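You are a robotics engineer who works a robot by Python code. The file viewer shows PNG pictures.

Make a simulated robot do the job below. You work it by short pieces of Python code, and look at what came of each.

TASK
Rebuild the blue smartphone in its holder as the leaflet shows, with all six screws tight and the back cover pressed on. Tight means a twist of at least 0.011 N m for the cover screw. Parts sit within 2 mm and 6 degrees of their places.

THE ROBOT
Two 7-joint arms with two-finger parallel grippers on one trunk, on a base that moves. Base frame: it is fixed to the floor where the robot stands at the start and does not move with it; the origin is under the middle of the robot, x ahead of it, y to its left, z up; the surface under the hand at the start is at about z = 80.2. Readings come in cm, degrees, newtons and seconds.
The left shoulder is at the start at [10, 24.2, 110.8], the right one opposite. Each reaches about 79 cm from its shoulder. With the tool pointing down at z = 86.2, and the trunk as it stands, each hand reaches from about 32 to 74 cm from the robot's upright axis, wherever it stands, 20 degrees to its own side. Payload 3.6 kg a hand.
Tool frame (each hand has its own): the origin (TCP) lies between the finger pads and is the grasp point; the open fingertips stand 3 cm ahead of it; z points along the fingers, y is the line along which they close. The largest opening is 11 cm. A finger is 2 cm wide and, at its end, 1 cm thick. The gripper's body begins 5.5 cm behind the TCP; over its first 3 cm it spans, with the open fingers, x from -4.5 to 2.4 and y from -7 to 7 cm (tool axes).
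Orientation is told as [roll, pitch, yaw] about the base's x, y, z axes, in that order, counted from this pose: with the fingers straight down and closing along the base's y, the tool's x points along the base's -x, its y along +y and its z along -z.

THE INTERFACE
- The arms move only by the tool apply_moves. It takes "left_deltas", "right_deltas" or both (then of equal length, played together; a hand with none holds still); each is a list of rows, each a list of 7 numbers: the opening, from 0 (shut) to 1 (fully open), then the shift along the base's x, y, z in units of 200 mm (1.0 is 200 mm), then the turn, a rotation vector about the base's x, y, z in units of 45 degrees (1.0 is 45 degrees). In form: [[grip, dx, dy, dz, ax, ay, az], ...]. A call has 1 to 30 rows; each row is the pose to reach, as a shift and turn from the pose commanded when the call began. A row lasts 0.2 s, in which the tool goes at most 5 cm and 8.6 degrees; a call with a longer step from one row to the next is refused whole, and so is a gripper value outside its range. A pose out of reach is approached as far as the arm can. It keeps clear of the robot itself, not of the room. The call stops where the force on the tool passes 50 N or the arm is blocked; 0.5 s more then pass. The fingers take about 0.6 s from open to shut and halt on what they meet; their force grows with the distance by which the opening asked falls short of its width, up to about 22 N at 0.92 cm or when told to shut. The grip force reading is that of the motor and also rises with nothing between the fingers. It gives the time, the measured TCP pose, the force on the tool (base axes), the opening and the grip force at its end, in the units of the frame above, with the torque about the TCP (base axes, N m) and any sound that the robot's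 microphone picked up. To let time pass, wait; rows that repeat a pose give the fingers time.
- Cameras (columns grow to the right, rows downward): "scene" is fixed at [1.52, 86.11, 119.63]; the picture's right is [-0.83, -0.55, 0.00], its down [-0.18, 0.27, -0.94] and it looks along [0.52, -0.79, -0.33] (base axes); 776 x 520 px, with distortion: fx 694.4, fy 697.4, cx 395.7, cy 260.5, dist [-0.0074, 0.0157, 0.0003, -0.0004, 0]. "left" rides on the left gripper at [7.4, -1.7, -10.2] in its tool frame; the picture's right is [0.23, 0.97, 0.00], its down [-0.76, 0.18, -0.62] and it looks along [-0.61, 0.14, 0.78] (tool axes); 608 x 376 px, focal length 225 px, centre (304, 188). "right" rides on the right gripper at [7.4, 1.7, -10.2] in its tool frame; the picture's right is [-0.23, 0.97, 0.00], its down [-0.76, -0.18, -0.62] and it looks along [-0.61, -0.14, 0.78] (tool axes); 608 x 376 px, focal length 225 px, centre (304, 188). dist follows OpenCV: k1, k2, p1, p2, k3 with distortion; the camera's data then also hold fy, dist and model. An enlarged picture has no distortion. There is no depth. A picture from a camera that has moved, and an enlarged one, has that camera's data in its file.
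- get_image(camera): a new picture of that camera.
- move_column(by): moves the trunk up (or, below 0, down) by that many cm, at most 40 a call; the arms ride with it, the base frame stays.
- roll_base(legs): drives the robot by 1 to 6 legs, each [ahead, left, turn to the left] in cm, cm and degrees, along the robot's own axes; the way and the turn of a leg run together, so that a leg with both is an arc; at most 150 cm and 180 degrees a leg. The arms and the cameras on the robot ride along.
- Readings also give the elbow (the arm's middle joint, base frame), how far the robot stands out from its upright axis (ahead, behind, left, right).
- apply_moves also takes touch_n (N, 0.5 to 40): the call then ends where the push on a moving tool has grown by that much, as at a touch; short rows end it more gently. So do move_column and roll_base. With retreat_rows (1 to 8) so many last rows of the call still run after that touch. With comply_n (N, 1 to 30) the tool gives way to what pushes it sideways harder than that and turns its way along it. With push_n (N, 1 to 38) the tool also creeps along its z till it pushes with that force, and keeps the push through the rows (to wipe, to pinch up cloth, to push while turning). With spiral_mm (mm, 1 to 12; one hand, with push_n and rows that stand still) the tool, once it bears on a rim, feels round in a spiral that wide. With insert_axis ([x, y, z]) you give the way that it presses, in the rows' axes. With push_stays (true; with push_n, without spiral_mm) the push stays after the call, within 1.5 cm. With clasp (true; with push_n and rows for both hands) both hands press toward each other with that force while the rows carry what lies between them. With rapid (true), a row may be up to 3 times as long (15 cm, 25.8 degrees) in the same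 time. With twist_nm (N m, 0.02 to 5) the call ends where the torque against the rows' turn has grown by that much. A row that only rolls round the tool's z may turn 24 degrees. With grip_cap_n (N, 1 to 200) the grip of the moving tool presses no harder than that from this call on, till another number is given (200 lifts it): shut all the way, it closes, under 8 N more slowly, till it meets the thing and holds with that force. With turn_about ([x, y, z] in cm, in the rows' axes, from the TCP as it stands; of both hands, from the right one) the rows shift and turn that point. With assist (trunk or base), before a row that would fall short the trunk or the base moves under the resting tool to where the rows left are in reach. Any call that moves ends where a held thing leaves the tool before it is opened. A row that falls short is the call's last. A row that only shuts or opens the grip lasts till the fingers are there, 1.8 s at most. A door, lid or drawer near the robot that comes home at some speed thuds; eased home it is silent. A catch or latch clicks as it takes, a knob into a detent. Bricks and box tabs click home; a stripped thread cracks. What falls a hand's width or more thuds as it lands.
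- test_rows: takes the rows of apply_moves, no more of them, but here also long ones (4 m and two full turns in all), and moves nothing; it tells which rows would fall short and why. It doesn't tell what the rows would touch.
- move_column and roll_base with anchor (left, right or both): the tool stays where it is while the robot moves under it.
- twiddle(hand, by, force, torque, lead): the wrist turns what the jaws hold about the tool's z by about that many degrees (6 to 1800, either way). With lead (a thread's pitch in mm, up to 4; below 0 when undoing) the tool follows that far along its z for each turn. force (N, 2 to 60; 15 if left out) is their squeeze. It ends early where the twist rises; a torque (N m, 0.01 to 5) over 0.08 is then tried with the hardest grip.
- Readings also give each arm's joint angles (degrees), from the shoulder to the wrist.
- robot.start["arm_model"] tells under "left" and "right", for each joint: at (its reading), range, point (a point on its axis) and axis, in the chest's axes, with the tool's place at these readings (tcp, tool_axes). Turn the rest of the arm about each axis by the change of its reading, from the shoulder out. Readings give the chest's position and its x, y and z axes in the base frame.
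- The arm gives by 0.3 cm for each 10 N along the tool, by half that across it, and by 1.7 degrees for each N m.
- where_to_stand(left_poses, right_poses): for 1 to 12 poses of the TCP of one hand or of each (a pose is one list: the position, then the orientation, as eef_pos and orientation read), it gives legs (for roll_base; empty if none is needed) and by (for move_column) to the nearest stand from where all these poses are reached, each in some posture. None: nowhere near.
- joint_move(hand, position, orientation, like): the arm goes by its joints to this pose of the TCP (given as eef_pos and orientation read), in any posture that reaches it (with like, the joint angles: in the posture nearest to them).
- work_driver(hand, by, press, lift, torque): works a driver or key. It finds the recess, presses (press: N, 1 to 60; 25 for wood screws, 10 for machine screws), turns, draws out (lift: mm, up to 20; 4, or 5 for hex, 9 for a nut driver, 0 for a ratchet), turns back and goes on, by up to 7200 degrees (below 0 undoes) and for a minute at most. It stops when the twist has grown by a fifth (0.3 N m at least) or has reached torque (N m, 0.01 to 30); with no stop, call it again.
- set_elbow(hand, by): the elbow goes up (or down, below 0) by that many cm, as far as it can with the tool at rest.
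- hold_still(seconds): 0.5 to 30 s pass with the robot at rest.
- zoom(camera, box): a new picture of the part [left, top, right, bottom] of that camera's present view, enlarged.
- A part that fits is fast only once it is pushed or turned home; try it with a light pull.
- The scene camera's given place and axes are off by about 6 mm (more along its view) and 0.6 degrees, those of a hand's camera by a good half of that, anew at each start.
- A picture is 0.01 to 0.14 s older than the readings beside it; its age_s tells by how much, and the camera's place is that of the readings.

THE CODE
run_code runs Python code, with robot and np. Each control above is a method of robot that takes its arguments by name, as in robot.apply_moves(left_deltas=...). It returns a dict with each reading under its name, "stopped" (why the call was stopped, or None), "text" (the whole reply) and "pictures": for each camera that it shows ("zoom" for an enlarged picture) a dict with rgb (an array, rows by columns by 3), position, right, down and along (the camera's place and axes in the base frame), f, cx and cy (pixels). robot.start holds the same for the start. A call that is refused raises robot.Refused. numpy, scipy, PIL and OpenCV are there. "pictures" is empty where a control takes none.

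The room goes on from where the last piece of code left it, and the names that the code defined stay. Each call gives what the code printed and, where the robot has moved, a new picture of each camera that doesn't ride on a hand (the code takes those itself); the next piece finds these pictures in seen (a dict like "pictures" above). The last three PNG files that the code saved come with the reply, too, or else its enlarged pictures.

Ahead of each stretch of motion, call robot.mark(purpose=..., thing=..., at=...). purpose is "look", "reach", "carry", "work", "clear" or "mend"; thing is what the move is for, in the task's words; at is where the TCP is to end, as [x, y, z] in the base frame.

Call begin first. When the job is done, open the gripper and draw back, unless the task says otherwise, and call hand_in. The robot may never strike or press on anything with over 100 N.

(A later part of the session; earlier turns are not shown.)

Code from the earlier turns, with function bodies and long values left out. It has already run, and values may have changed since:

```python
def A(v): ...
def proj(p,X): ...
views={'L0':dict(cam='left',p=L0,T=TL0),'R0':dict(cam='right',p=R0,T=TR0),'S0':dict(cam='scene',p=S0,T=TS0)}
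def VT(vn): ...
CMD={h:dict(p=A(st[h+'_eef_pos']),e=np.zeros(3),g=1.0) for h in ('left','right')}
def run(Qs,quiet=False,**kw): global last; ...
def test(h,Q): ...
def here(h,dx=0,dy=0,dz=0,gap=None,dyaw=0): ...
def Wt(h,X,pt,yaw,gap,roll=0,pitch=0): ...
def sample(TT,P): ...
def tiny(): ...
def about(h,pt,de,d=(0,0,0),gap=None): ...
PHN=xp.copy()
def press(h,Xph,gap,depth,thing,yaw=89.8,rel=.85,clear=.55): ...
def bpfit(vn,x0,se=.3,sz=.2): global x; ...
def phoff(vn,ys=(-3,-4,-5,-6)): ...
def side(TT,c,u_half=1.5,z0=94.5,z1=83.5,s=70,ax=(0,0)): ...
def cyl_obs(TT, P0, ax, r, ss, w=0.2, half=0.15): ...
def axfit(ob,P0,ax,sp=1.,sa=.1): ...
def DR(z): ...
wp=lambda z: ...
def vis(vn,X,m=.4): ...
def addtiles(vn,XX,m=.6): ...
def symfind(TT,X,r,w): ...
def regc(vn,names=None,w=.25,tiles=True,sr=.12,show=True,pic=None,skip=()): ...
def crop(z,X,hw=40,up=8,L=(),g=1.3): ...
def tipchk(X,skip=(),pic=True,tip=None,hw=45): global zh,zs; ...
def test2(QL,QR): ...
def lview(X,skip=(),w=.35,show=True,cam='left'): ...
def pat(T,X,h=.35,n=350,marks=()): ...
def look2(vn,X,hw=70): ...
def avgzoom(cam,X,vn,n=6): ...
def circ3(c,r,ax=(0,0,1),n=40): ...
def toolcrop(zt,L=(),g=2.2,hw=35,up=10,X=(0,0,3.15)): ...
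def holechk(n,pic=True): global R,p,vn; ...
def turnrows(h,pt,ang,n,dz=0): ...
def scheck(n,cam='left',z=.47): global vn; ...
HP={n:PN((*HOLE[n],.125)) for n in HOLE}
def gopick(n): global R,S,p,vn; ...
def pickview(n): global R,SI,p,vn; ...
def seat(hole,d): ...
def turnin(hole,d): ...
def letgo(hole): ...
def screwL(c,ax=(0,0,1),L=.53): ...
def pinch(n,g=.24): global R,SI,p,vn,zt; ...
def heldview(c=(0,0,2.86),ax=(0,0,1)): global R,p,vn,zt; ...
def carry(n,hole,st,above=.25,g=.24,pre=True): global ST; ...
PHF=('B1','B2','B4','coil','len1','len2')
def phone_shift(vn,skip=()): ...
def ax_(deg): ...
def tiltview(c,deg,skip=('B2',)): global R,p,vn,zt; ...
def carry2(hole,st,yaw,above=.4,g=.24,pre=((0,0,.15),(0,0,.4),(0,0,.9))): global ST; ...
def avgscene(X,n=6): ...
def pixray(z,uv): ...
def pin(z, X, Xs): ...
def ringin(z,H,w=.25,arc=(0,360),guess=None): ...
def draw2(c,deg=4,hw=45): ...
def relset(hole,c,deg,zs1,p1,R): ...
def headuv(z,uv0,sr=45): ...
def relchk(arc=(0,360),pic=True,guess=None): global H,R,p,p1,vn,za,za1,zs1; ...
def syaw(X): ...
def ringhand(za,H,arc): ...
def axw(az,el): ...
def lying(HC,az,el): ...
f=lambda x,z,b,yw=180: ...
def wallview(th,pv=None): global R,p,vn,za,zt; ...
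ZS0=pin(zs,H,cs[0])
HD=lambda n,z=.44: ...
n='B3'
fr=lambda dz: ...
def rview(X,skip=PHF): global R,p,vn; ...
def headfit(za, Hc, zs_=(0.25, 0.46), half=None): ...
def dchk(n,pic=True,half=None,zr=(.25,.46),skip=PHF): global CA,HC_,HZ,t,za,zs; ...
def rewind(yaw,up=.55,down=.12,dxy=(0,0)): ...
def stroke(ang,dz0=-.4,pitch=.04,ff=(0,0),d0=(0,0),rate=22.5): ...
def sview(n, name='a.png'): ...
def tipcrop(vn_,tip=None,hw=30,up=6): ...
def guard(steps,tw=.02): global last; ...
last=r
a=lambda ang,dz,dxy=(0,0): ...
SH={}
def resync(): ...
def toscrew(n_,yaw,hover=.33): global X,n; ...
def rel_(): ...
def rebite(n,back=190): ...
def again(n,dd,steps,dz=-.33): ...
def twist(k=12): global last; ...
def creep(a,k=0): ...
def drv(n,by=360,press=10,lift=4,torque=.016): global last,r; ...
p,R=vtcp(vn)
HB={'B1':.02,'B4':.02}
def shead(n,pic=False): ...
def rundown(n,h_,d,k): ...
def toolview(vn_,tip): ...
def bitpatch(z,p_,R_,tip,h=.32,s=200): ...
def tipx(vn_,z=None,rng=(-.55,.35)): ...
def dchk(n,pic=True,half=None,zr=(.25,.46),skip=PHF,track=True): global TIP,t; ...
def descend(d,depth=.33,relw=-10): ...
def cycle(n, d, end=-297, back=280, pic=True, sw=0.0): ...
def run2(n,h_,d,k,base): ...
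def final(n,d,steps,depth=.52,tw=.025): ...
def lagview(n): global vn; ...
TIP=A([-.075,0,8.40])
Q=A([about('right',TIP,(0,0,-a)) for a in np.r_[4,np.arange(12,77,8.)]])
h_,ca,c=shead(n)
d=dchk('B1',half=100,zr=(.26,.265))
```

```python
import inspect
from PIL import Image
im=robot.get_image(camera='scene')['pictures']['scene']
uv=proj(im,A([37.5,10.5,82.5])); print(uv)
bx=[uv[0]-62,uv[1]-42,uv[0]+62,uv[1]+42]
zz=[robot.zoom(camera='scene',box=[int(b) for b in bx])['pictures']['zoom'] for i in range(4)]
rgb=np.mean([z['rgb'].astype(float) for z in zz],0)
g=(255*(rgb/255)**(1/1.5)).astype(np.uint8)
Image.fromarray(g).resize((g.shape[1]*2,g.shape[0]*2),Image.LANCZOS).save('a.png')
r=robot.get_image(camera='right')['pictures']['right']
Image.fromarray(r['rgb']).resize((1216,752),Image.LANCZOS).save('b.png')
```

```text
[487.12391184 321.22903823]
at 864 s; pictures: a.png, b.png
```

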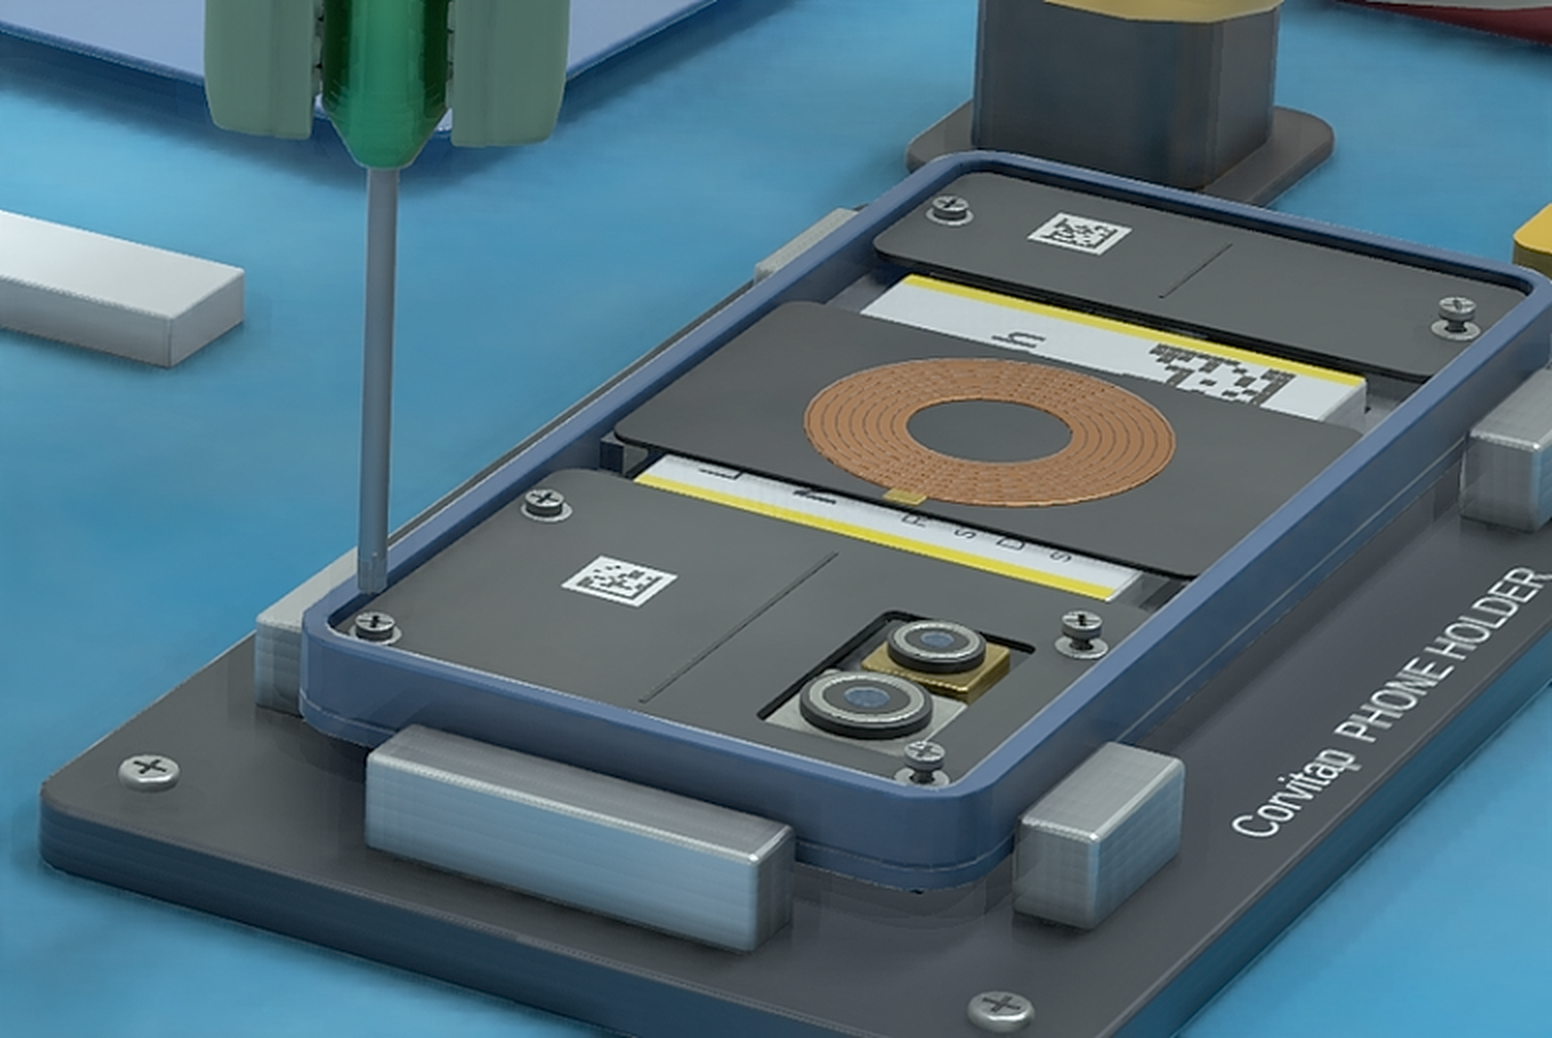

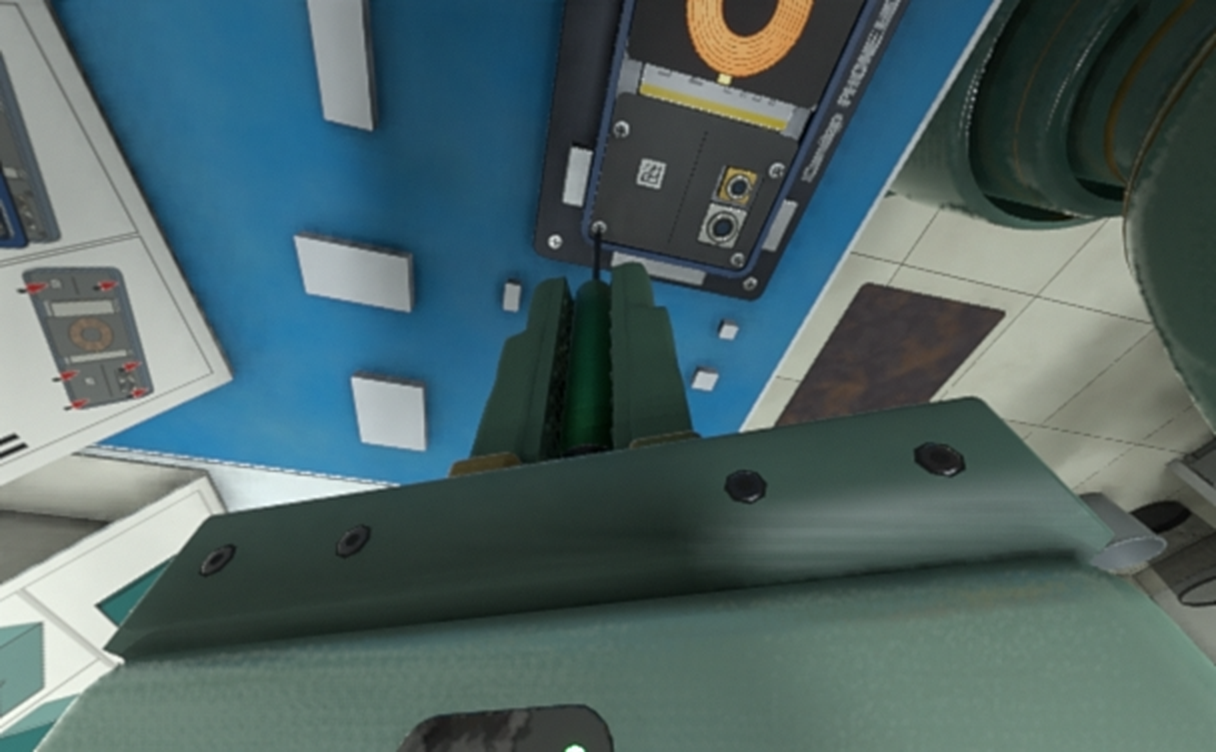

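```python
print(SH); print(HB)
for n_ in ['B1','B2','B3','B4','B5','B6']:
    h_,ca,c=shead(n_); print(n_,round(h_,3),ca,np.round(c-HP[n_],3))
def scan(o,path,depth=0):
    out=[]
    if isinstance(o,dict):
        if 'rgb' in o and 'position' in o:
            if np.linalg.norm(A(o['position'])-A([1.52,86.11,119.63]))<3: out.append((path,o['rgb'].shape,round(float(o['f']),0),round(float(o['cx'])),round(float(o['cy']))))
        elif depth<3:
            for k,v in list(o.items()): out+=scan(v,path+'[%r]'%(k,),depth+1)
    elif isinstance(o,(list,tuple)) and depth<3 and len(o)<50:
        for k,v in enumerate(o): out+=scan(v,path+'[%d]'%k,depth+1)
    return out
L=[]
for k,v in list(globals().items()):
    if not k.startswith('__'): L+=scan(v,k)
print(len(L)); print(L[:80])
print([k for k in views if k[0]=='R'][-12:])
tiny()
```

```text
{'B1': (0.39506497240754473, np.float64(51.0), array([40.63630656, 14.40016843, 82.531     ])), 'B2': (0.41417408338197453, np.float64(16.5), array([40.60349499, 10.68019032, 82.531     ])), 'B3': (0.2541440273965569, np.float64(10.5), array([40.55915998,  0.67024897, 82.531     ])), 'B4': (0.3878664860380873, np.float64(7.5), array([34.44634275, 14.39135023, 82.531     ])), 'B5': (0.4055119385508198, np.float64(27.0), array([34.40353117, 10.70137212, 82.531     ])), 'B6': (0.4057971663689974, np.float64(30.0), array([34.38919616,  0.63143077, 82.531     ]))}
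{'B1': 0.02, 'B4': 0.02}
B1 0.255 24.0 [0. 0. 0.]
B2 0.258 19.5 [-0.03  0.04  0.  ]
B3 0.259 4.5 [0.01 0.06 0.  ]
B4 0.423 6.0 [0. 0. 0.]
B5 0.405 28.5 [-0.02  0.03  0.  ]
B6 0.417 28.5 [0.02 0.02 0.  ]
71
[("seen['scene']", (520, 776, 3), 694.0, 396, 260), ('zz[0]', (519, 776, 3), 4309.0, -179, -114), ('zz[1]', (519, 776, 3), 4309.0, -179, -114), ('zz[2]', (519, 776, 3), 4309.0, -179, -114), ('zz[3]', (519, 776, 3), 4309.0, -179, -114), ('tiles[0]', (519, 776, 3), 4155.0, 1443, 1017), ('tiles[1]', (519, 776, 3), 4159.0, 724, 1017), ('tiles[2]', (519, 776, 3), 4155.0, 6, 1017), ('tiles[3]', (519, 776, 3), 4163.0, 1444, 540), ('tiles[4]', (519, 776, 3), 4163.0, 725, 540), ('tiles[5]', (519, 776, 3), 4163.0, 5, 540), ('tiles[6]', (519, 776, 3), 4163.0, 1444, 63), ('tiles[7]', (519, 776, 3), 4163.0, 725, 63), ('tiles[8]', (519, 776, 3), 4163.0, 5, 63), ('tiles[9]', (519, 776, 3), 4163.0, 1444, -415), ('tiles[10]', (519, 776, 3), 4163.0, 725, -415), ('tiles[11]', (519, 776, 3), 4163.0, 5, -415), ('im', (520, 776, 3), 694.0, 396, 260), ('S0', (520, 776, 3), 694.0, 396, 260), ('TS0[0]', (519, 776, 3), 4143.0, 1442, 188), ('TS0[1]', (519, 776, 3), 4146.0, 905, 188), ('TS0[2]', (519, 776, 3), 4146.0, 368, 188), ('TS0[3]', (519, 776, 3), 4143.0, -169, 188), ('TS0[4]', (519, 776, 3), 4138.0, -711, 189), ('TS0[5]', (519, 776, 3), 4143.0, 1442, -245), ('TS0[6]', (519, 776, 3), 4146.0, 905, -246), ('TS0[7]', (519, 776, 3), 4146.0, 368, -246), ('TS0[8]', (519, 776, 3), 4143.0, -169, -246), ('TS0[9]', (519, 776, 3), 4138.0, -711, -245), ('TS0[10]', (519, 776, 3), 4143.0, 1442, -673), ('TS0[11]', (519, 776, 3), 4146.0, 905, -674), ('TS0[12]', (519, 776, 3), 4143.0, 368, -673), ('TS0[13]', (519, 776, 3), 4140.0, -169, -673), ('TS0[14]', (519, 776, 3), 4138.0, -711, -672), ("views['S0']['p']",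 (520, 776, 3), 694.0, 396, 260), ("views['S0']['T'][0]", (519, 776, 3), 4143.0, 1442, 188), ("views['S0']['T'][1]", (519, 776, 3), 4146.0, 905, 188), ("views['S0']['T'][2]", (519, 776, 3), 4146.0, 368, 188), ("views['S0']['T'][3]", (519, 776, 3), 4143.0, -169, 188), ("views['S0']['T'][4]", (519, 776, 3), 4138.0, -711, 189), ("views['S0']['T'][5]", (519, 776, 3), 4143.0, 1442, -245), ("views['S0']['T'][6]", (519, 776, 3), 4146.0, 905, -246), ("views['S0']['T'][7]", (519, 776, 3), 4146.0, 368, -246), ("views['S0']['T'][8]", (519, 776, 3), 4143.0, -169, -246), ("views['S0']['T'][9]", (519, 776, 3), 4138.0, -711, -245), ("views['S0']['T'][10]", (519, 776, 3), 4143.0, 1442, -673), ("views['S0']['T'][11]", (519, 776, 3), 4146.0, 905, -674), ("views['S0']['T'][12]", (519, 776, 3), 4143.0, 368, -673), ("views['S0']['T'][13]", (519, 776, 3), 4140.0, -169, -673), ("views['S0']['T'][14]", (519, 776, 3), 4138.0, -711, -672), ("views['S1']['p']", (520, 776, 3), 694.0, 396, 260), ("views['S1']['T'][0]", (519, 776, 3), 4143.0, -121, -97), ("views['S1']['T'][1]", (519, 776, 3), 4140.0, -312, -97), ("views['S2']['p']", (520, 776, 3), 694.0, 396, 260), ("views['S2']['T'][0]", (519, 776, 3), 4143.0, -121, -97), ("views['S2']['T'][1]", (519, 776, 3), 4140.0, -312, -97), ('zs', (519, 776, 3), 4143.0, 40, -150), ('zs_raw', (519, 776, 3), 4143.0, 58, -560), ('Ts[0][0]', (519, 776, 3), 4143.0, 40, -406), ('Tsf[0]', (519, 776, 3), 4143.0, 577, -459), ('Ts_', (519, 776, 3), 4143.0, -259, -32), ('Tsc[0]', (519, 776, 3), 4140.0, -187, -109), ('Tsb[0]', (519, 776, 3), 4146.0, 882, -377), ('Tsb[1]', (519, 776, 3), 4146.0, 786, -317), ('Tsn[0]', (519, 776, 3), 4143.0, 278, -329), ('Tsk[0]', (519, 776, 3), 4146.0, 601, -186), ('Tst[0]', (519, 776, 3), 4146.0, 368, -61), ('zm_', (519, 776, 3), 4138.0,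 -634, 52), ('zs1', (519, 776, 3), 4140.0, -222, -221), ("REL['zs']", (519, 776, 3), 4140.0, -222, -221), ('ZS0', (519, 776, 3), 4140.0, -222, -221)]
['R67', 'R68', 'R69', 'R70', 'R71', 'R72', 'R73', 'R74', 'R75', 'R76', 'R77', 'R78']
at 864 s; pictures: n.png
```

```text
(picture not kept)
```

```python
Xc=A([37.5,12,82.53])
zn=avgscene(Xc,6)
def ortho(z,c,hw,hh,s=.01):
    xs=np.arange(-hw,hw,s); ys=np.arange(hh,-hh,-s); G=np.stack(np.meshgrid(xs,ys),-1); G=np.concatenate([G,np.zeros(G.shape[:2]+(1,))],-1)+c
    v=sample(z,G)[0]; return np.nan_to_num(v).clip(0,255)
import cv2
def warp(za_,zb_):
    # picture of za_ as seen in zb_'s frame (same camera place)
    h,w=zb_['rgb'].shape[:2]; u,v=np.meshgrid(np.arange(w),np.arange(h))
    D=(u[...,None]+.5-zb_['cx'])/zb_['f']*A(zb_['right'])+(v[...,None]+.5-zb_['cy'])/zb_['f']*A(zb_['down'])+A(zb_['along'])
    zc=D@A(za_['along']); U=za_['f']*(D@A(za_['right']))/zc+za_['cx']-.5; V=za_['f']*(D@A(za_['down']))/zc+za_['cy']-.5
    return cv2.remap(za_['rgb'],U.astype('f4'),V.astype('f4'),cv2.INTER_LINEAR)
old=warp(ZS0,zn)
gm=lambda a:(255*(a/255.)**(1/1.5)).astype(np.uint8)
df=np.clip(128+3*(zn['rgb'].astype(float)-old),0,255).astype(np.uint8)
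Image.fromarray(np.vstack([np.hstack([gm(old),gm(zn['rgb'])]),np.hstack([df,df*0])])).save('a.png')
vn=lview(A([37.5,12,82.53]),skip=PHF,cam='right',w=.55)
zr_=avgzoom('right',A([37.5,12,82.53]),vn,4)
Image.fromarray(gm(zr_['rgb'])).resize((zr_['rgb'].shape[1]*2,zr_['rgb'].shape[0]*2),Image.LANCZOS).save('b.png')
```

```text
R79 {'HS1': 0.05, 'HS2': 0.04} tcp [40.626 14.566 91.381] [2.2000e-01 5.0000e-02 1.1602e+02] minus cmd [-0.102  0.031  0.002]
at 864 s; pictures: a.png, b.png
```

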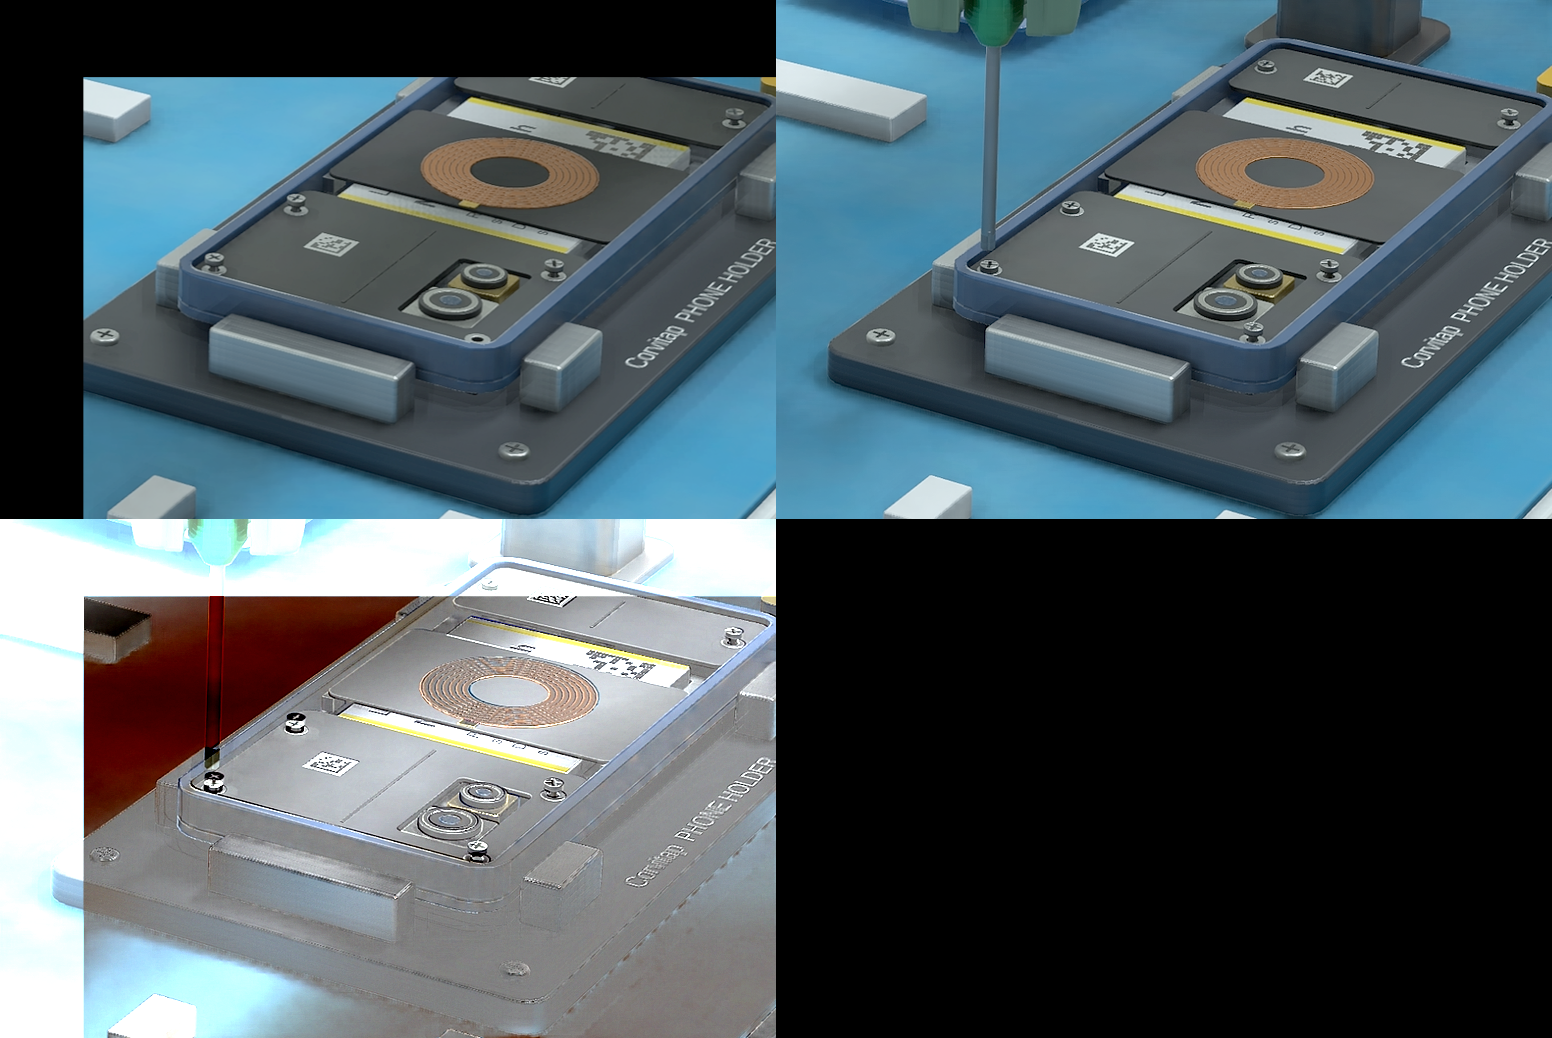

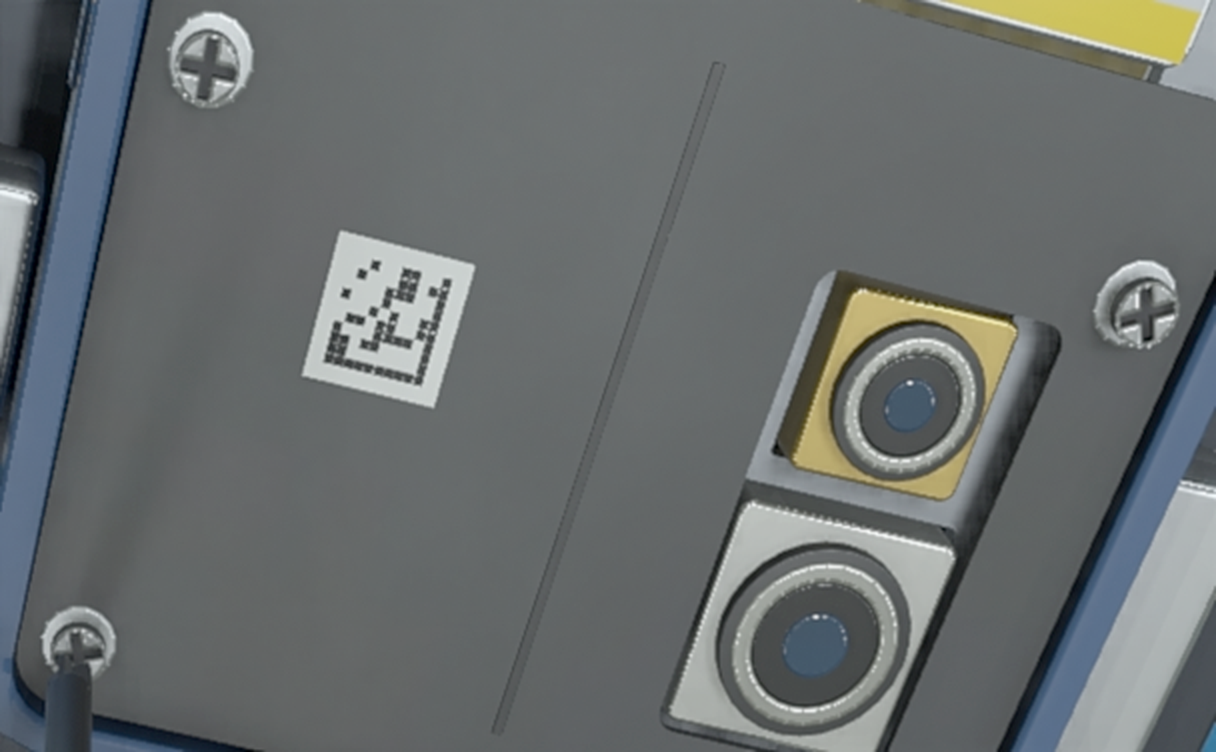

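```python
def pshift(a,b,c,hw,hh):
    x,y=c; f=lambda im:cv2.GaussianBlur(np.sqrt(im.astype('f4').mean(-1)+3),(0,0),.8)
    hp=lambda g:g-cv2.GaussianBlur(g,(0,0),5)
    A_,B_=hp(f(a)),hp(f(b)); T=A_[y-hh:y+hh,x-hw:x+hw].copy(); W_=np.array([[1,0,x-hw],[0,1,y-hh]],'f4')
    cc,W_=cv2.findTransformECC(T,B_,W_,cv2.MOTION_TRANSLATION,(3,100,1e-6),None,1); return np.round([W_[0,2]-(x-hw),W_[1,2]-(y-hh)],2),round(cc,3)
P={'holder screw L':((104,336),18,14),'holder screw R':((514,451),18,14),'text':((675,325),40,35),'QR top':((330,244),30,16),'groove':((390,268),40,30),'window':((420,305),18,18),'lens1':((450,301),28,15),'lens2':((482,273),22,13),'coil':((510,174),85,33),'pad':((468,204),14,8),'batt label':((650,150),35,16),'batt top':((410,200),40,12),'plate corner':((300,192),20,6),'coil corner':((335,168),16,14),'rim corner R':((515,350),22,18),'rim corner L':((190,277),9,14),'bottom groove':((615,95),20,14),'B5':((553,270),14,14),'B6':((734,118),14,14)}
for k,(c,hw,hh) in P.items():
    try: print(k,*pshift(old,zn['rgb'],c,hw,hh))
    except Exception as e: print(k,'fail')
print('px per cm',zn['f']/np.linalg.norm(Xc-zn['position']))
tiny()
```

```text
holder screw L [ 0.07 -0.03] 0.954
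holder screw R [ 0.16 -0.19] 0.996
text [ 0.03 -0.08] 0.994
QR top [-0.33  0.29] 0.989
groove [-0.39  0.28] 0.982
window [-0.78  0.53] 0.996
lens1 [-0.74  0.53] 0.991
lens2 [-0.92  0.52] 0.991
coil [-0.72  0.37] 0.896
pad [-0.84  0.44] 0.948
batt label [-0.05  0.27] 0.968
batt top [-0.22  0.47] 0.983
plate corner [1.86 0.01] 0.585
coil corner [-0.95  0.27] 0.982
rim corner R [ 0.1  -0.21] 0.993
rim corner L [-1.2   0.43] 0.982
bottom groove [ 2.63 -3.47] 0.773
B5 [-0.68  0.56] 0.962
B6 [-1.05  0.33] 0.92
px per cm 45.82436185138799
at 864 s; pictures: n.png
```

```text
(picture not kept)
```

```python
print(last['text'])
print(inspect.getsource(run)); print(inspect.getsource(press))
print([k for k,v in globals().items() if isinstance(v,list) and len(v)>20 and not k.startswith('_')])
tiny()
```

```text
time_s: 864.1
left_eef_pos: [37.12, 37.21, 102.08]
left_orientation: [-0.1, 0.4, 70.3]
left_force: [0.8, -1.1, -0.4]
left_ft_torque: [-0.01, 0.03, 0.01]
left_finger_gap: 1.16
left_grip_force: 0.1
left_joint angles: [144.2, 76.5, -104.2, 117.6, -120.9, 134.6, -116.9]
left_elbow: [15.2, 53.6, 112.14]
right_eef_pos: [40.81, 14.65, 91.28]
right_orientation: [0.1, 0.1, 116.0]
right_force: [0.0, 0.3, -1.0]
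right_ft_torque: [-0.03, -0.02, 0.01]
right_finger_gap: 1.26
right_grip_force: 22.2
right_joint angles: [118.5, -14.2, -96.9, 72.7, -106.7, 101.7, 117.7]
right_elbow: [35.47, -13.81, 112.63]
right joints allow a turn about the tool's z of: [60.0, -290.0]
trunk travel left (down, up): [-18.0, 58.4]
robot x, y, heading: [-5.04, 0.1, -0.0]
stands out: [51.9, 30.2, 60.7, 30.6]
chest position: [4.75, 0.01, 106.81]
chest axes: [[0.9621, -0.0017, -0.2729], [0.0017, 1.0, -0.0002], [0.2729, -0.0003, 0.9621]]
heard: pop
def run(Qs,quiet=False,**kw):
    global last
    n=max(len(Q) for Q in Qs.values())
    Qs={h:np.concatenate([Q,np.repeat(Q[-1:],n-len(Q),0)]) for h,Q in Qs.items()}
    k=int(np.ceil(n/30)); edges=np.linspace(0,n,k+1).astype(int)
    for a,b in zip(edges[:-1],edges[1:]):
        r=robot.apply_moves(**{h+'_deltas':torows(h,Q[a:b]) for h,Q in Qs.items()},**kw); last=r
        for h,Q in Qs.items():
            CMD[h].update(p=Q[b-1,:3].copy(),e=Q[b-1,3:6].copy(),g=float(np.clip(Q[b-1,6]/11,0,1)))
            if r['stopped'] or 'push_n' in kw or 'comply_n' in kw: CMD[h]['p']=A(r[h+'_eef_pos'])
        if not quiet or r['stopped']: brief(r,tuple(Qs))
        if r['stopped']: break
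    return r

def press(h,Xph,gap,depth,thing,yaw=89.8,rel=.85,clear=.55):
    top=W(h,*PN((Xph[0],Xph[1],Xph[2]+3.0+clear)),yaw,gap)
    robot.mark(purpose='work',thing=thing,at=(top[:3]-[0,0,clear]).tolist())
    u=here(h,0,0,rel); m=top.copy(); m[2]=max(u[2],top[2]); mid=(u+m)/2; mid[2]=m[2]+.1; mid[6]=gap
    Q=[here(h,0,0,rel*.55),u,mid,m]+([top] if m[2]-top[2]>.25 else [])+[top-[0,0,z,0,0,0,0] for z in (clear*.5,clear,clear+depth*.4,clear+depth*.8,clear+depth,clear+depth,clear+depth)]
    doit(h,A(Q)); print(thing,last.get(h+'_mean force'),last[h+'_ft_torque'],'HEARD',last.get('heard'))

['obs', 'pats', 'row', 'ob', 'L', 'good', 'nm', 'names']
at 864 s; pictures: n.png
```

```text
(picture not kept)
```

```python
n='B1'
d=dchk(n,half=100,zr=(.255,.26)); print(CA,rel_(),TIP,CMD['right'])
```

```text
R80 {'HS1': 0.05, 'HS2': 0.04} tcp [40.627 14.566 91.382] [2.2000e-01 5.0000e-02 1.1602e+02] minus cmd [-0.101  0.03   0.003]
ring off [-0.008  0.028] 0.0026 head top 0.255 cross 21.0 q 4.5 | tool-cross 5.0 TO GO [-0.054 -0.024 -0.321] tip-cmd [-0.1    0.022  0.003]
   swing 0.07 q 0.11 -> TO GO [-0.054 -0.024 -0.321]
21.0 5.020378056031603 [0.07 0.   8.4 ] {'p': array([40.72787412, 14.53563742, 91.37886368]), 'e': array([ 2.00000000e-01,  0.00000000e+00, -2.43759897e+02]), 'g': 0.0}
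at 864 s; pictures: a.png
```

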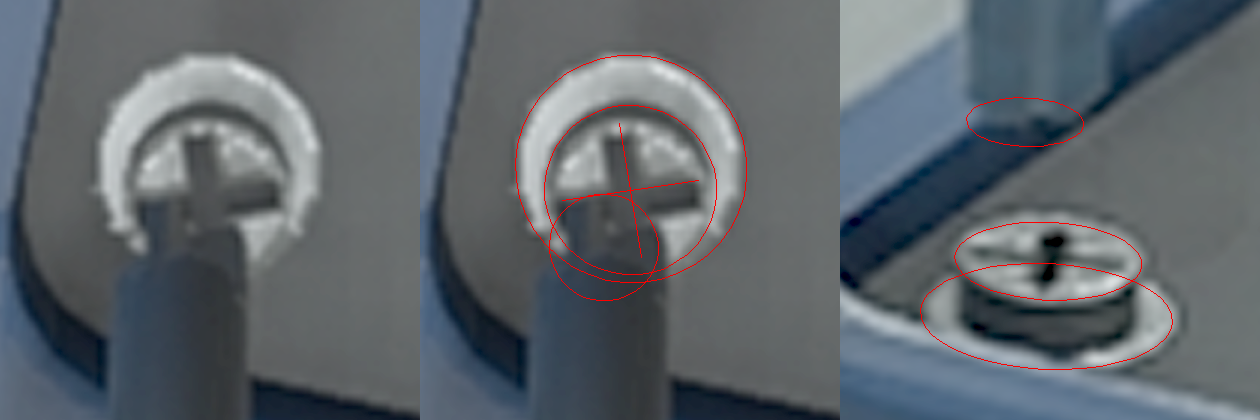

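```python
Q0=descend(d,depth=.36); keep={k:np.copy(v) for k,v in CMD['right'].items()}
CMD['right'].update(p=Q0[-1,:3].copy(),e=Q0[-1,3:6].copy())
Q1=A([about('right',TIP,(0,0,-a)) for a in (8,16,24,32,36,36)])
CMD['right'].update(p=Q1[-1,:3].copy(),e=Q1[-1,3:6].copy())
Q2=A([about('right',TIP,(0,0,a),(0,0,z)) for a,z in ((8,.15),(20,.35),(28,.55),(30,.7),(30,.7))])
CMD['right'].update(p=keep['p'],e=keep['e'])
Q=np.concatenate([Q0,Q1]); print(test('right',np.concatenate([Q,Q2])))
robot.mark(purpose='work',thing='screw',at=Q0[-1,:3].tolist())
r=run({'right':Q},rapid=True,quiet=True); print(r['right_force'],r.get('heard'),r['right_orientation'])
r=run({'right':Q2},rapid=True,quiet=True); print(r['right_force'],r.get('heard'),r['right_orientation'])
d=dchk(n,half=100,zr=(.255,.26)); print(shead(n))
```

```text
every row is in reach
[0.2, -0.4, 3.7] snap [0.2, 0.0, 65.1]
[0.2, -0.7, -0.2] None [0.1, -0.1, 95.1]
R81 {'HS1': 0.16, 'HS2': 0.13} tcp [40.658 14.559 91.433] [ 1.400e-01 -8.000e-02  9.505e+01] minus cmd [-0.054  0.046  0.035]
ring off [-0.001  0.055] 0.003 head top 0.255 cross 16.5 q 8.9 | tool-cross -11.5 TO GO [-0.057 -0.015 -0.372] tip-cmd [-0.047  0.059  0.035]
   swing 0.06 q 0.14 -> TO GO [-0.056 -0.025 -0.372]
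[0.2625738955644016, np.float64(21.0), array([40.58630656, 14.45016843, 82.531     ])]
at 867 s; pictures: scene, a.png
```

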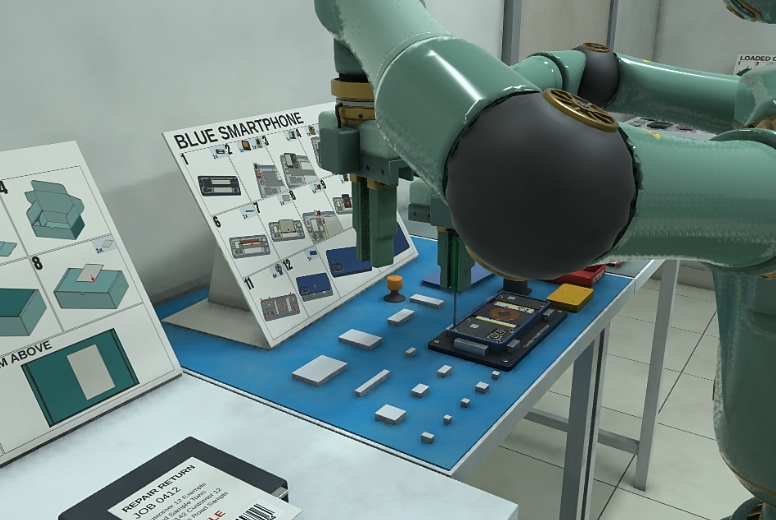

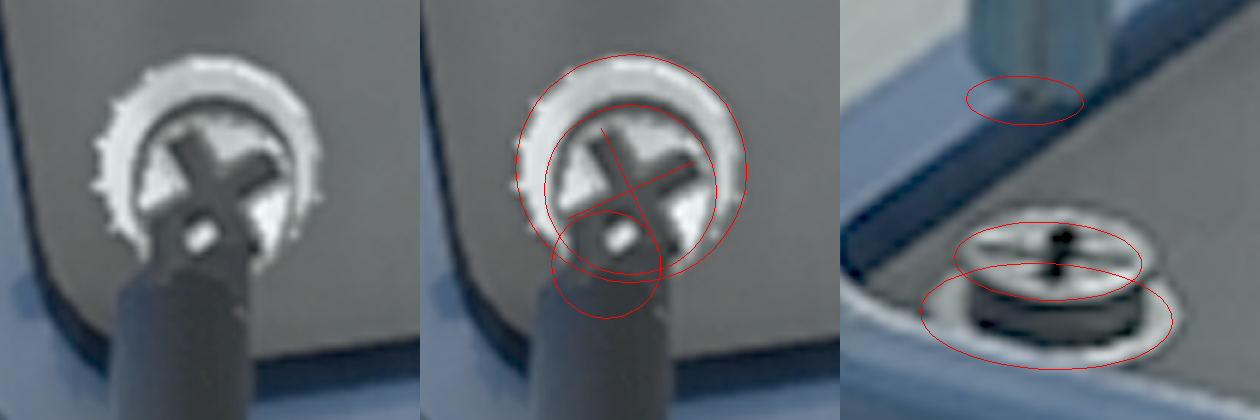

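```python
def orth(zs_,c,hw=.32,s=.002):
    xs=np.arange(-hw,hw,s); G=np.stack(np.meshgrid(xs,xs[::-1]),-1); G=np.concatenate([G,np.zeros(G.shape[:2]+(1,))],-1)+c
    v=np.nan_to_num(sample(zs_,G)[0]); return gm(v.clip(0,255))
ims=[]
for v_ in ['R76','R77','R78','R80','R81']:
    c=A([HP['B1'][0],HP['B1'][1]+.04,PHN[2]+.255]); o=orth(VT(v_),c).copy()
    for a in (21,111):
        u=A([np.cos(np.radians(a)),-np.sin(np.radians(a))]); cv2.line(o,tuple((160-150*u).astype(int).tolist()),tuple((160+150*u).astype(int).tolist()),(255,0,0),1)
    cv2.putText(o,v_,(5,20),0,.6,(255,255,0),1); ims.append(o)
Image.fromarray(np.hstack(ims)).save('a.png')
zn2=avgscene(Xc,6)
for k,(c,hw,hh) in P.items():
    try: print(k,*pshift(zn['rgb'],zn2['rgb'],c,hw,hh))
    except Exception as e: print(k,'fail')
```

```text
holder screw L [0.02 0.01] 1.0
holder screw R [ 0.02 -0.01] 1.0
text [-0.  0.] 1.0
QR top [-0.45 -0.05] 0.998
groove [-0.33 -0.03] 0.994
window [-0.14 -0.03] 0.998
lens1 [-0.07 -0.02] 0.999
lens2 [-0.07  0.02] 0.999
coil [ 0.   -0.01] 0.999
pad [-0.01 -0.03] 0.999
batt label [0.02 0.02] 1.0
batt top [ 0.   -0.01] 1.0
plate corner [-0.05 -0.06] 0.998
coil corner [-0.02 -0.01] 0.999
rim corner R [-0.05 -0.01] 0.999
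rim corner L [-0.16 -0.12] 0.995
bottom groove [ 0.09 -0.  ] 0.99
B5 [-0.28 -0.  ] 0.993
B6 [0.07 0.04] 0.997
at 867 s; pictures: a.png
```

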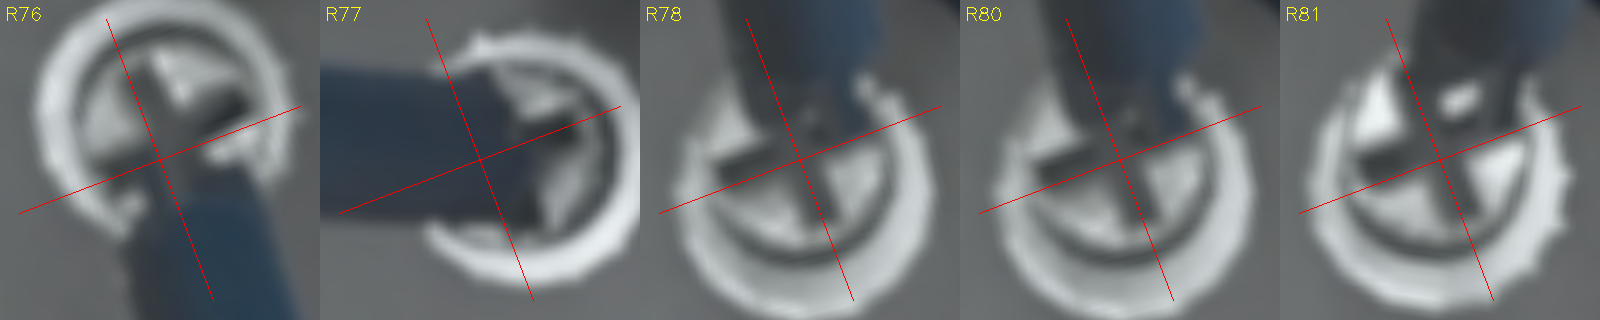

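```python
ims=[]
for n_ in ['B2','B4','B5','B6']:
    try:
        z_=avgzoom('right',HP[n_],vn,4); hz=.255 if n_=='B2' else .41
        c=A([HP[n_][0],HP[n_][1]+.04,PHN[2]+hz]); o=orth([z_],c,hw=.4,s=.0025).copy()
        best=max((headfit(z_,c+[dx,dy,-hz+.125],(hz,hz+.005))+(dx,dy) for dx in np.arange(-.08,.081,.02) for dy in np.arange(-.08,.081,.02)),key=lambda q:q[0]); print(n_,np.round(best,3))
        for a in (best[2],best[2]+90):
            u=A([np.cos(np.radians(a)),-np.sin(np.radians(a))]); m=A([160+best[3]/.0025,160-best[4]/.0025]); cv2.line(o,tuple((m-150*u).astype(int).tolist()),tuple((m+150*u).astype(int).tolist()),(255,0,0),1)
        ims.append(o)
    except Exception as e: print(n_,repr(e))
Image.fromarray(np.hstack(ims)).save('a.png')
```

```text
B2 [8.18  0.255 3.    0.02  0.04 ]
B4 [8.413 0.41  3.    0.    0.   ]
B5 [1.0968e+01 4.1000e-01 2.8500e+01 2.0000e-02 0.0000e+00]
B6 [ 0.00e+00  4.10e-01  8.85e+01 -8.00e-02 -8.00e-02]
at 867 s; pictures: a.png
```

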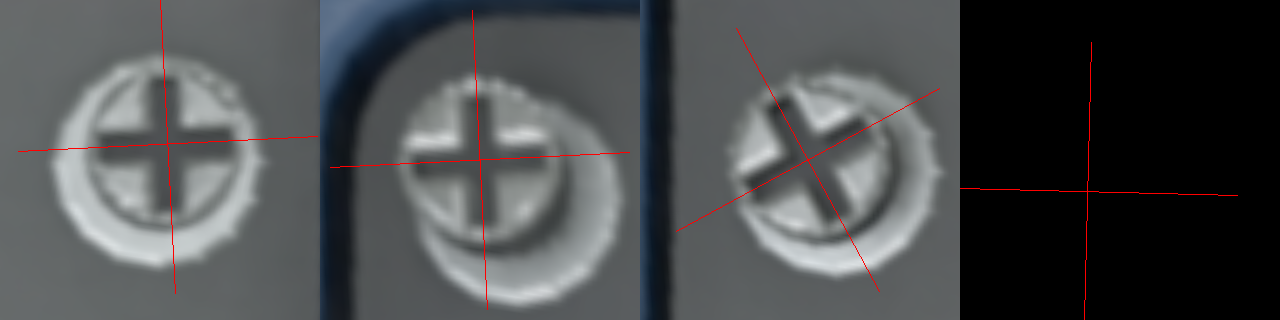

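```python
for n_ in ['B4','B5','B6']:
    X_=A([HP[n_][0],HP[n_][1],PHN[2]+.41]); y0=CMD['right']['e'][2]
    Q=A([Wt('right',X_+[0,0,1],TIP,y,0) for y in np.linspace(y0,-7,5)[1:]]+[Wt('right',X_,TIP,y,0) for y in np.linspace(-7,-305,14)])
    print(n_,test('right',Q))
tiny()
```

```text
B4 every row is in reach
B5 every row is in reach
B6 every row is in reach
at 867 s; pictures: scene, n.png
```

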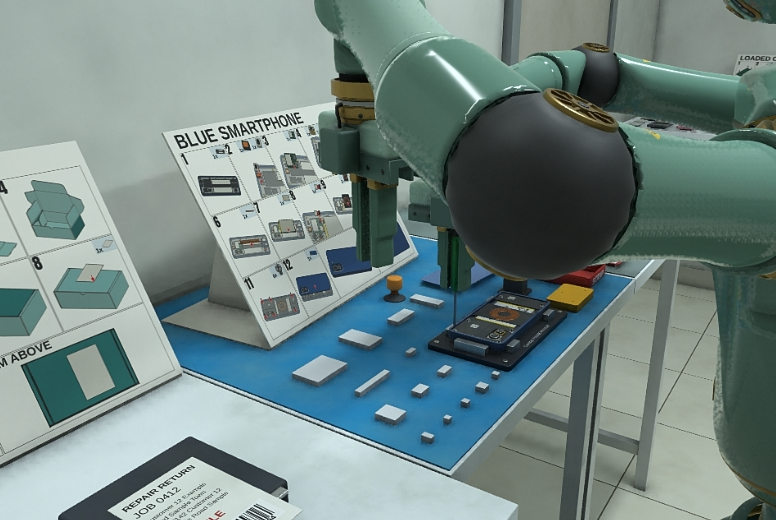

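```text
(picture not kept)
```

```python
toscrew('B4',-7); print(last.get('heard'),last['right_force'])
h_,ca,c=shead(n); print('head',h_)
d=dchk(n,half=100,zr=(.41,.415))
```

```text
20 16.123767183954897
t 871.3 stop=None | right p[34.57, 14.59, 91.6] o[-0.1, -0.1, -7.2] F[0.5, 0.3, -0.5] gap 1.26 gf 21.9 right joints allow a turn about the tool's z of: [280.0, -60.0]
None [0.5, 0.3, -0.5]
head 0.4249137163563367
R82 {'HS1': 0.1, 'HS2': 0.07, 'HS3': 0.06, 'HS4': 0.02, 'H1': 0.04, 'H4': 0.06, 'H2': 0.02, 'H3': 0.04, 'H6': 0.04} tcp [34.565 14.512 91.594] [-0.15 -0.19 -7.07] minus cmd [-0.051  0.068 -0.022]
ring off [-0.002  0.056] 0.0022 head top 0.41 cross 9.0 q 8.3 | tool-cross -16.1 TO GO [-0.146  0.012 -0.378] tip-cmd [-0.041  0.046 -0.022]
   swing 0.025 q 0.04 -> TO GO [-0.146  0.012 -0.378]
at 871 s; pictures: scene, a.png
```

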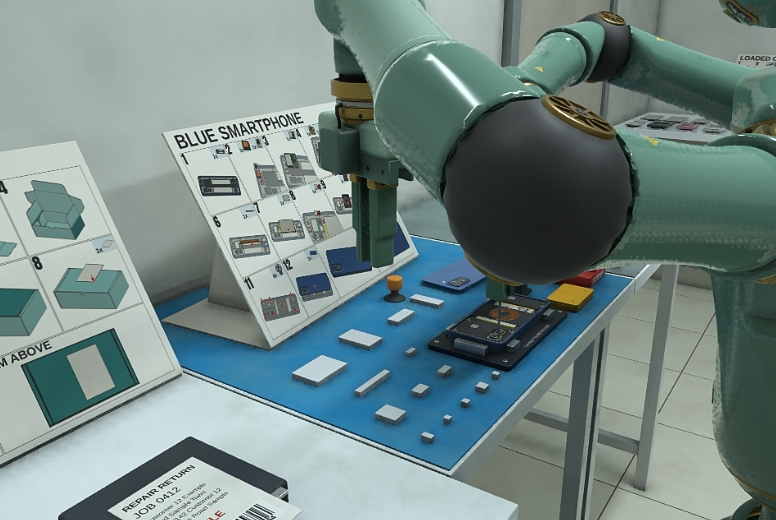

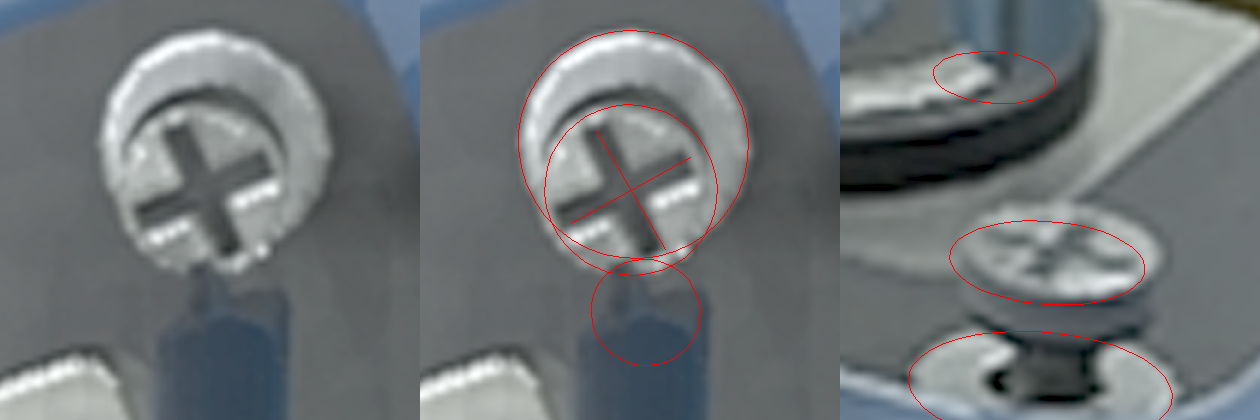

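```python
CA=4.; d=A([-.125,.012,-.378]); h_=.42
h_,d=cycle(n,d,sw=0.)
```

```text
end: reading-cmd [-0.02  0.03  0.02] [-0.1, -0.1, 62.6] [36.13, -13.69, 104.79]
stroke -291 F [-0.2, 0.1, 2.6] heard None None | head 0.388 t 879.4 reading-cmd [ 0.    0.02 -0.1 ]
R83 {'HS1': 0.07, 'HS2': 0.07, 'HS3': 0.07, 'HS4': 0.05, 'H1': 0.04, 'H4': 0.06, 'H2': 0.05, 'H3': 0.04, 'H6': 0.01} tcp [34.458 14.408 91.63 ] [-1.000e-02  4.000e-02 -1.745e+01] minus cmd [-0.041 -0.039  0.074]
ring off [-0.007  0.053] 0.0022 head top 0.388 cross 4.5 q 7.5 | tool-cross -21.9 TO GO [-0.016  0.078 -0.435] tip-cmd [-0.061 -0.034  0.074]
   swing -0.055 q -0.06 -> TO GO [-0.016  0.078 -0.435]
at 879 s; pictures: scene, a.png
```

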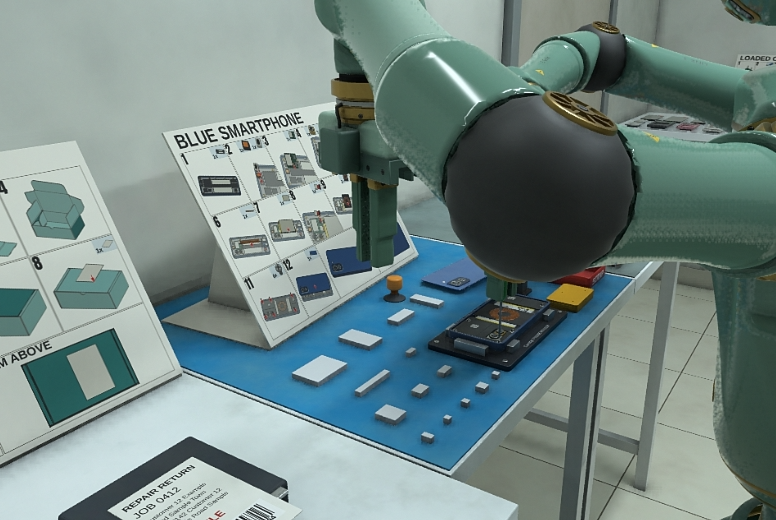

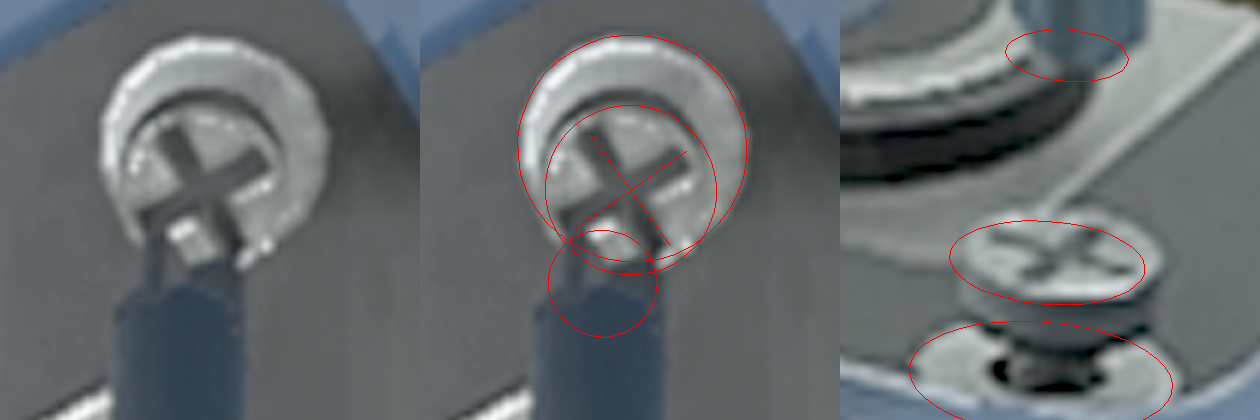

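```python
h_,d=run2(n,h_,d,2,0.04)
```

```text
end: reading-cmd [-0.08 -0.05  0.12] [-0.1, 0.0, 62.9] [36.66, -13.87, 104.73]
stroke -292 F [0.0, 0.2, 4.0] heard None None | head 0.352 t 886.8 reading-cmd [ 0.07 -0.08 -0.05]
R84 {'HS1': 0.06, 'HS2': 0.06, 'HS4': 0.06, 'H1': 0.03, 'H4': 0.05, 'H2': 0.02, 'H3': 0.02, 'H6': 0.01} tcp [34.42  14.458 91.458] [  0.14  -0.12 -17.29] minus cmd [-0.066 -0.051  0.02 ]
ring off [-0.01   0.052] 0.0017 head top 0.352 cross 79.5 q 6.4 | tool-cross -6.8 TO GO [-0.009  0.013 -0.3  ] tip-cmd [-0.058 -0.032  0.02 ]
   swing 0.055 q 0.17 -> TO GO [-0.014  0.014 -0.3  ]
end: reading-cmd [-0.04 -0.07  0.1 ] [0.2, -0.6, 63.1] [36.43, -14.32, 104.38]
stroke -277 F [0.3, 0.0, 4.5] heard None None | head 0.321 t 894.5 reading-cmd [-0.03  0.01 -0.08]
R85 {'HS1': 0.06, 'HS2': 0.1, 'HS3': 0.08, 'HS4': 0.04, 'H1': 0.05, 'H4': 0.06, 'H2': 0.03, 'H3': 0.0, 'H6': 0.03} tcp [34.385 14.435 91.4  ] [ -0.05  -0.09 -17.23] minus cmd [-0.091 -0.086 -0.058]
ring off [-0.006  0.055] 0.0025 head top 0.321 cross 81.0 q 6.7 | tool-cross -8.2 TO GO [ 0.037  0.067 -0.272] tip-cmd [-0.094 -0.093 -0.058]
   swing 0.055 q 0.11 -> TO GO [ 0.037  0.067 -0.272]
at 894 s; pictures: scene, a.png
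```

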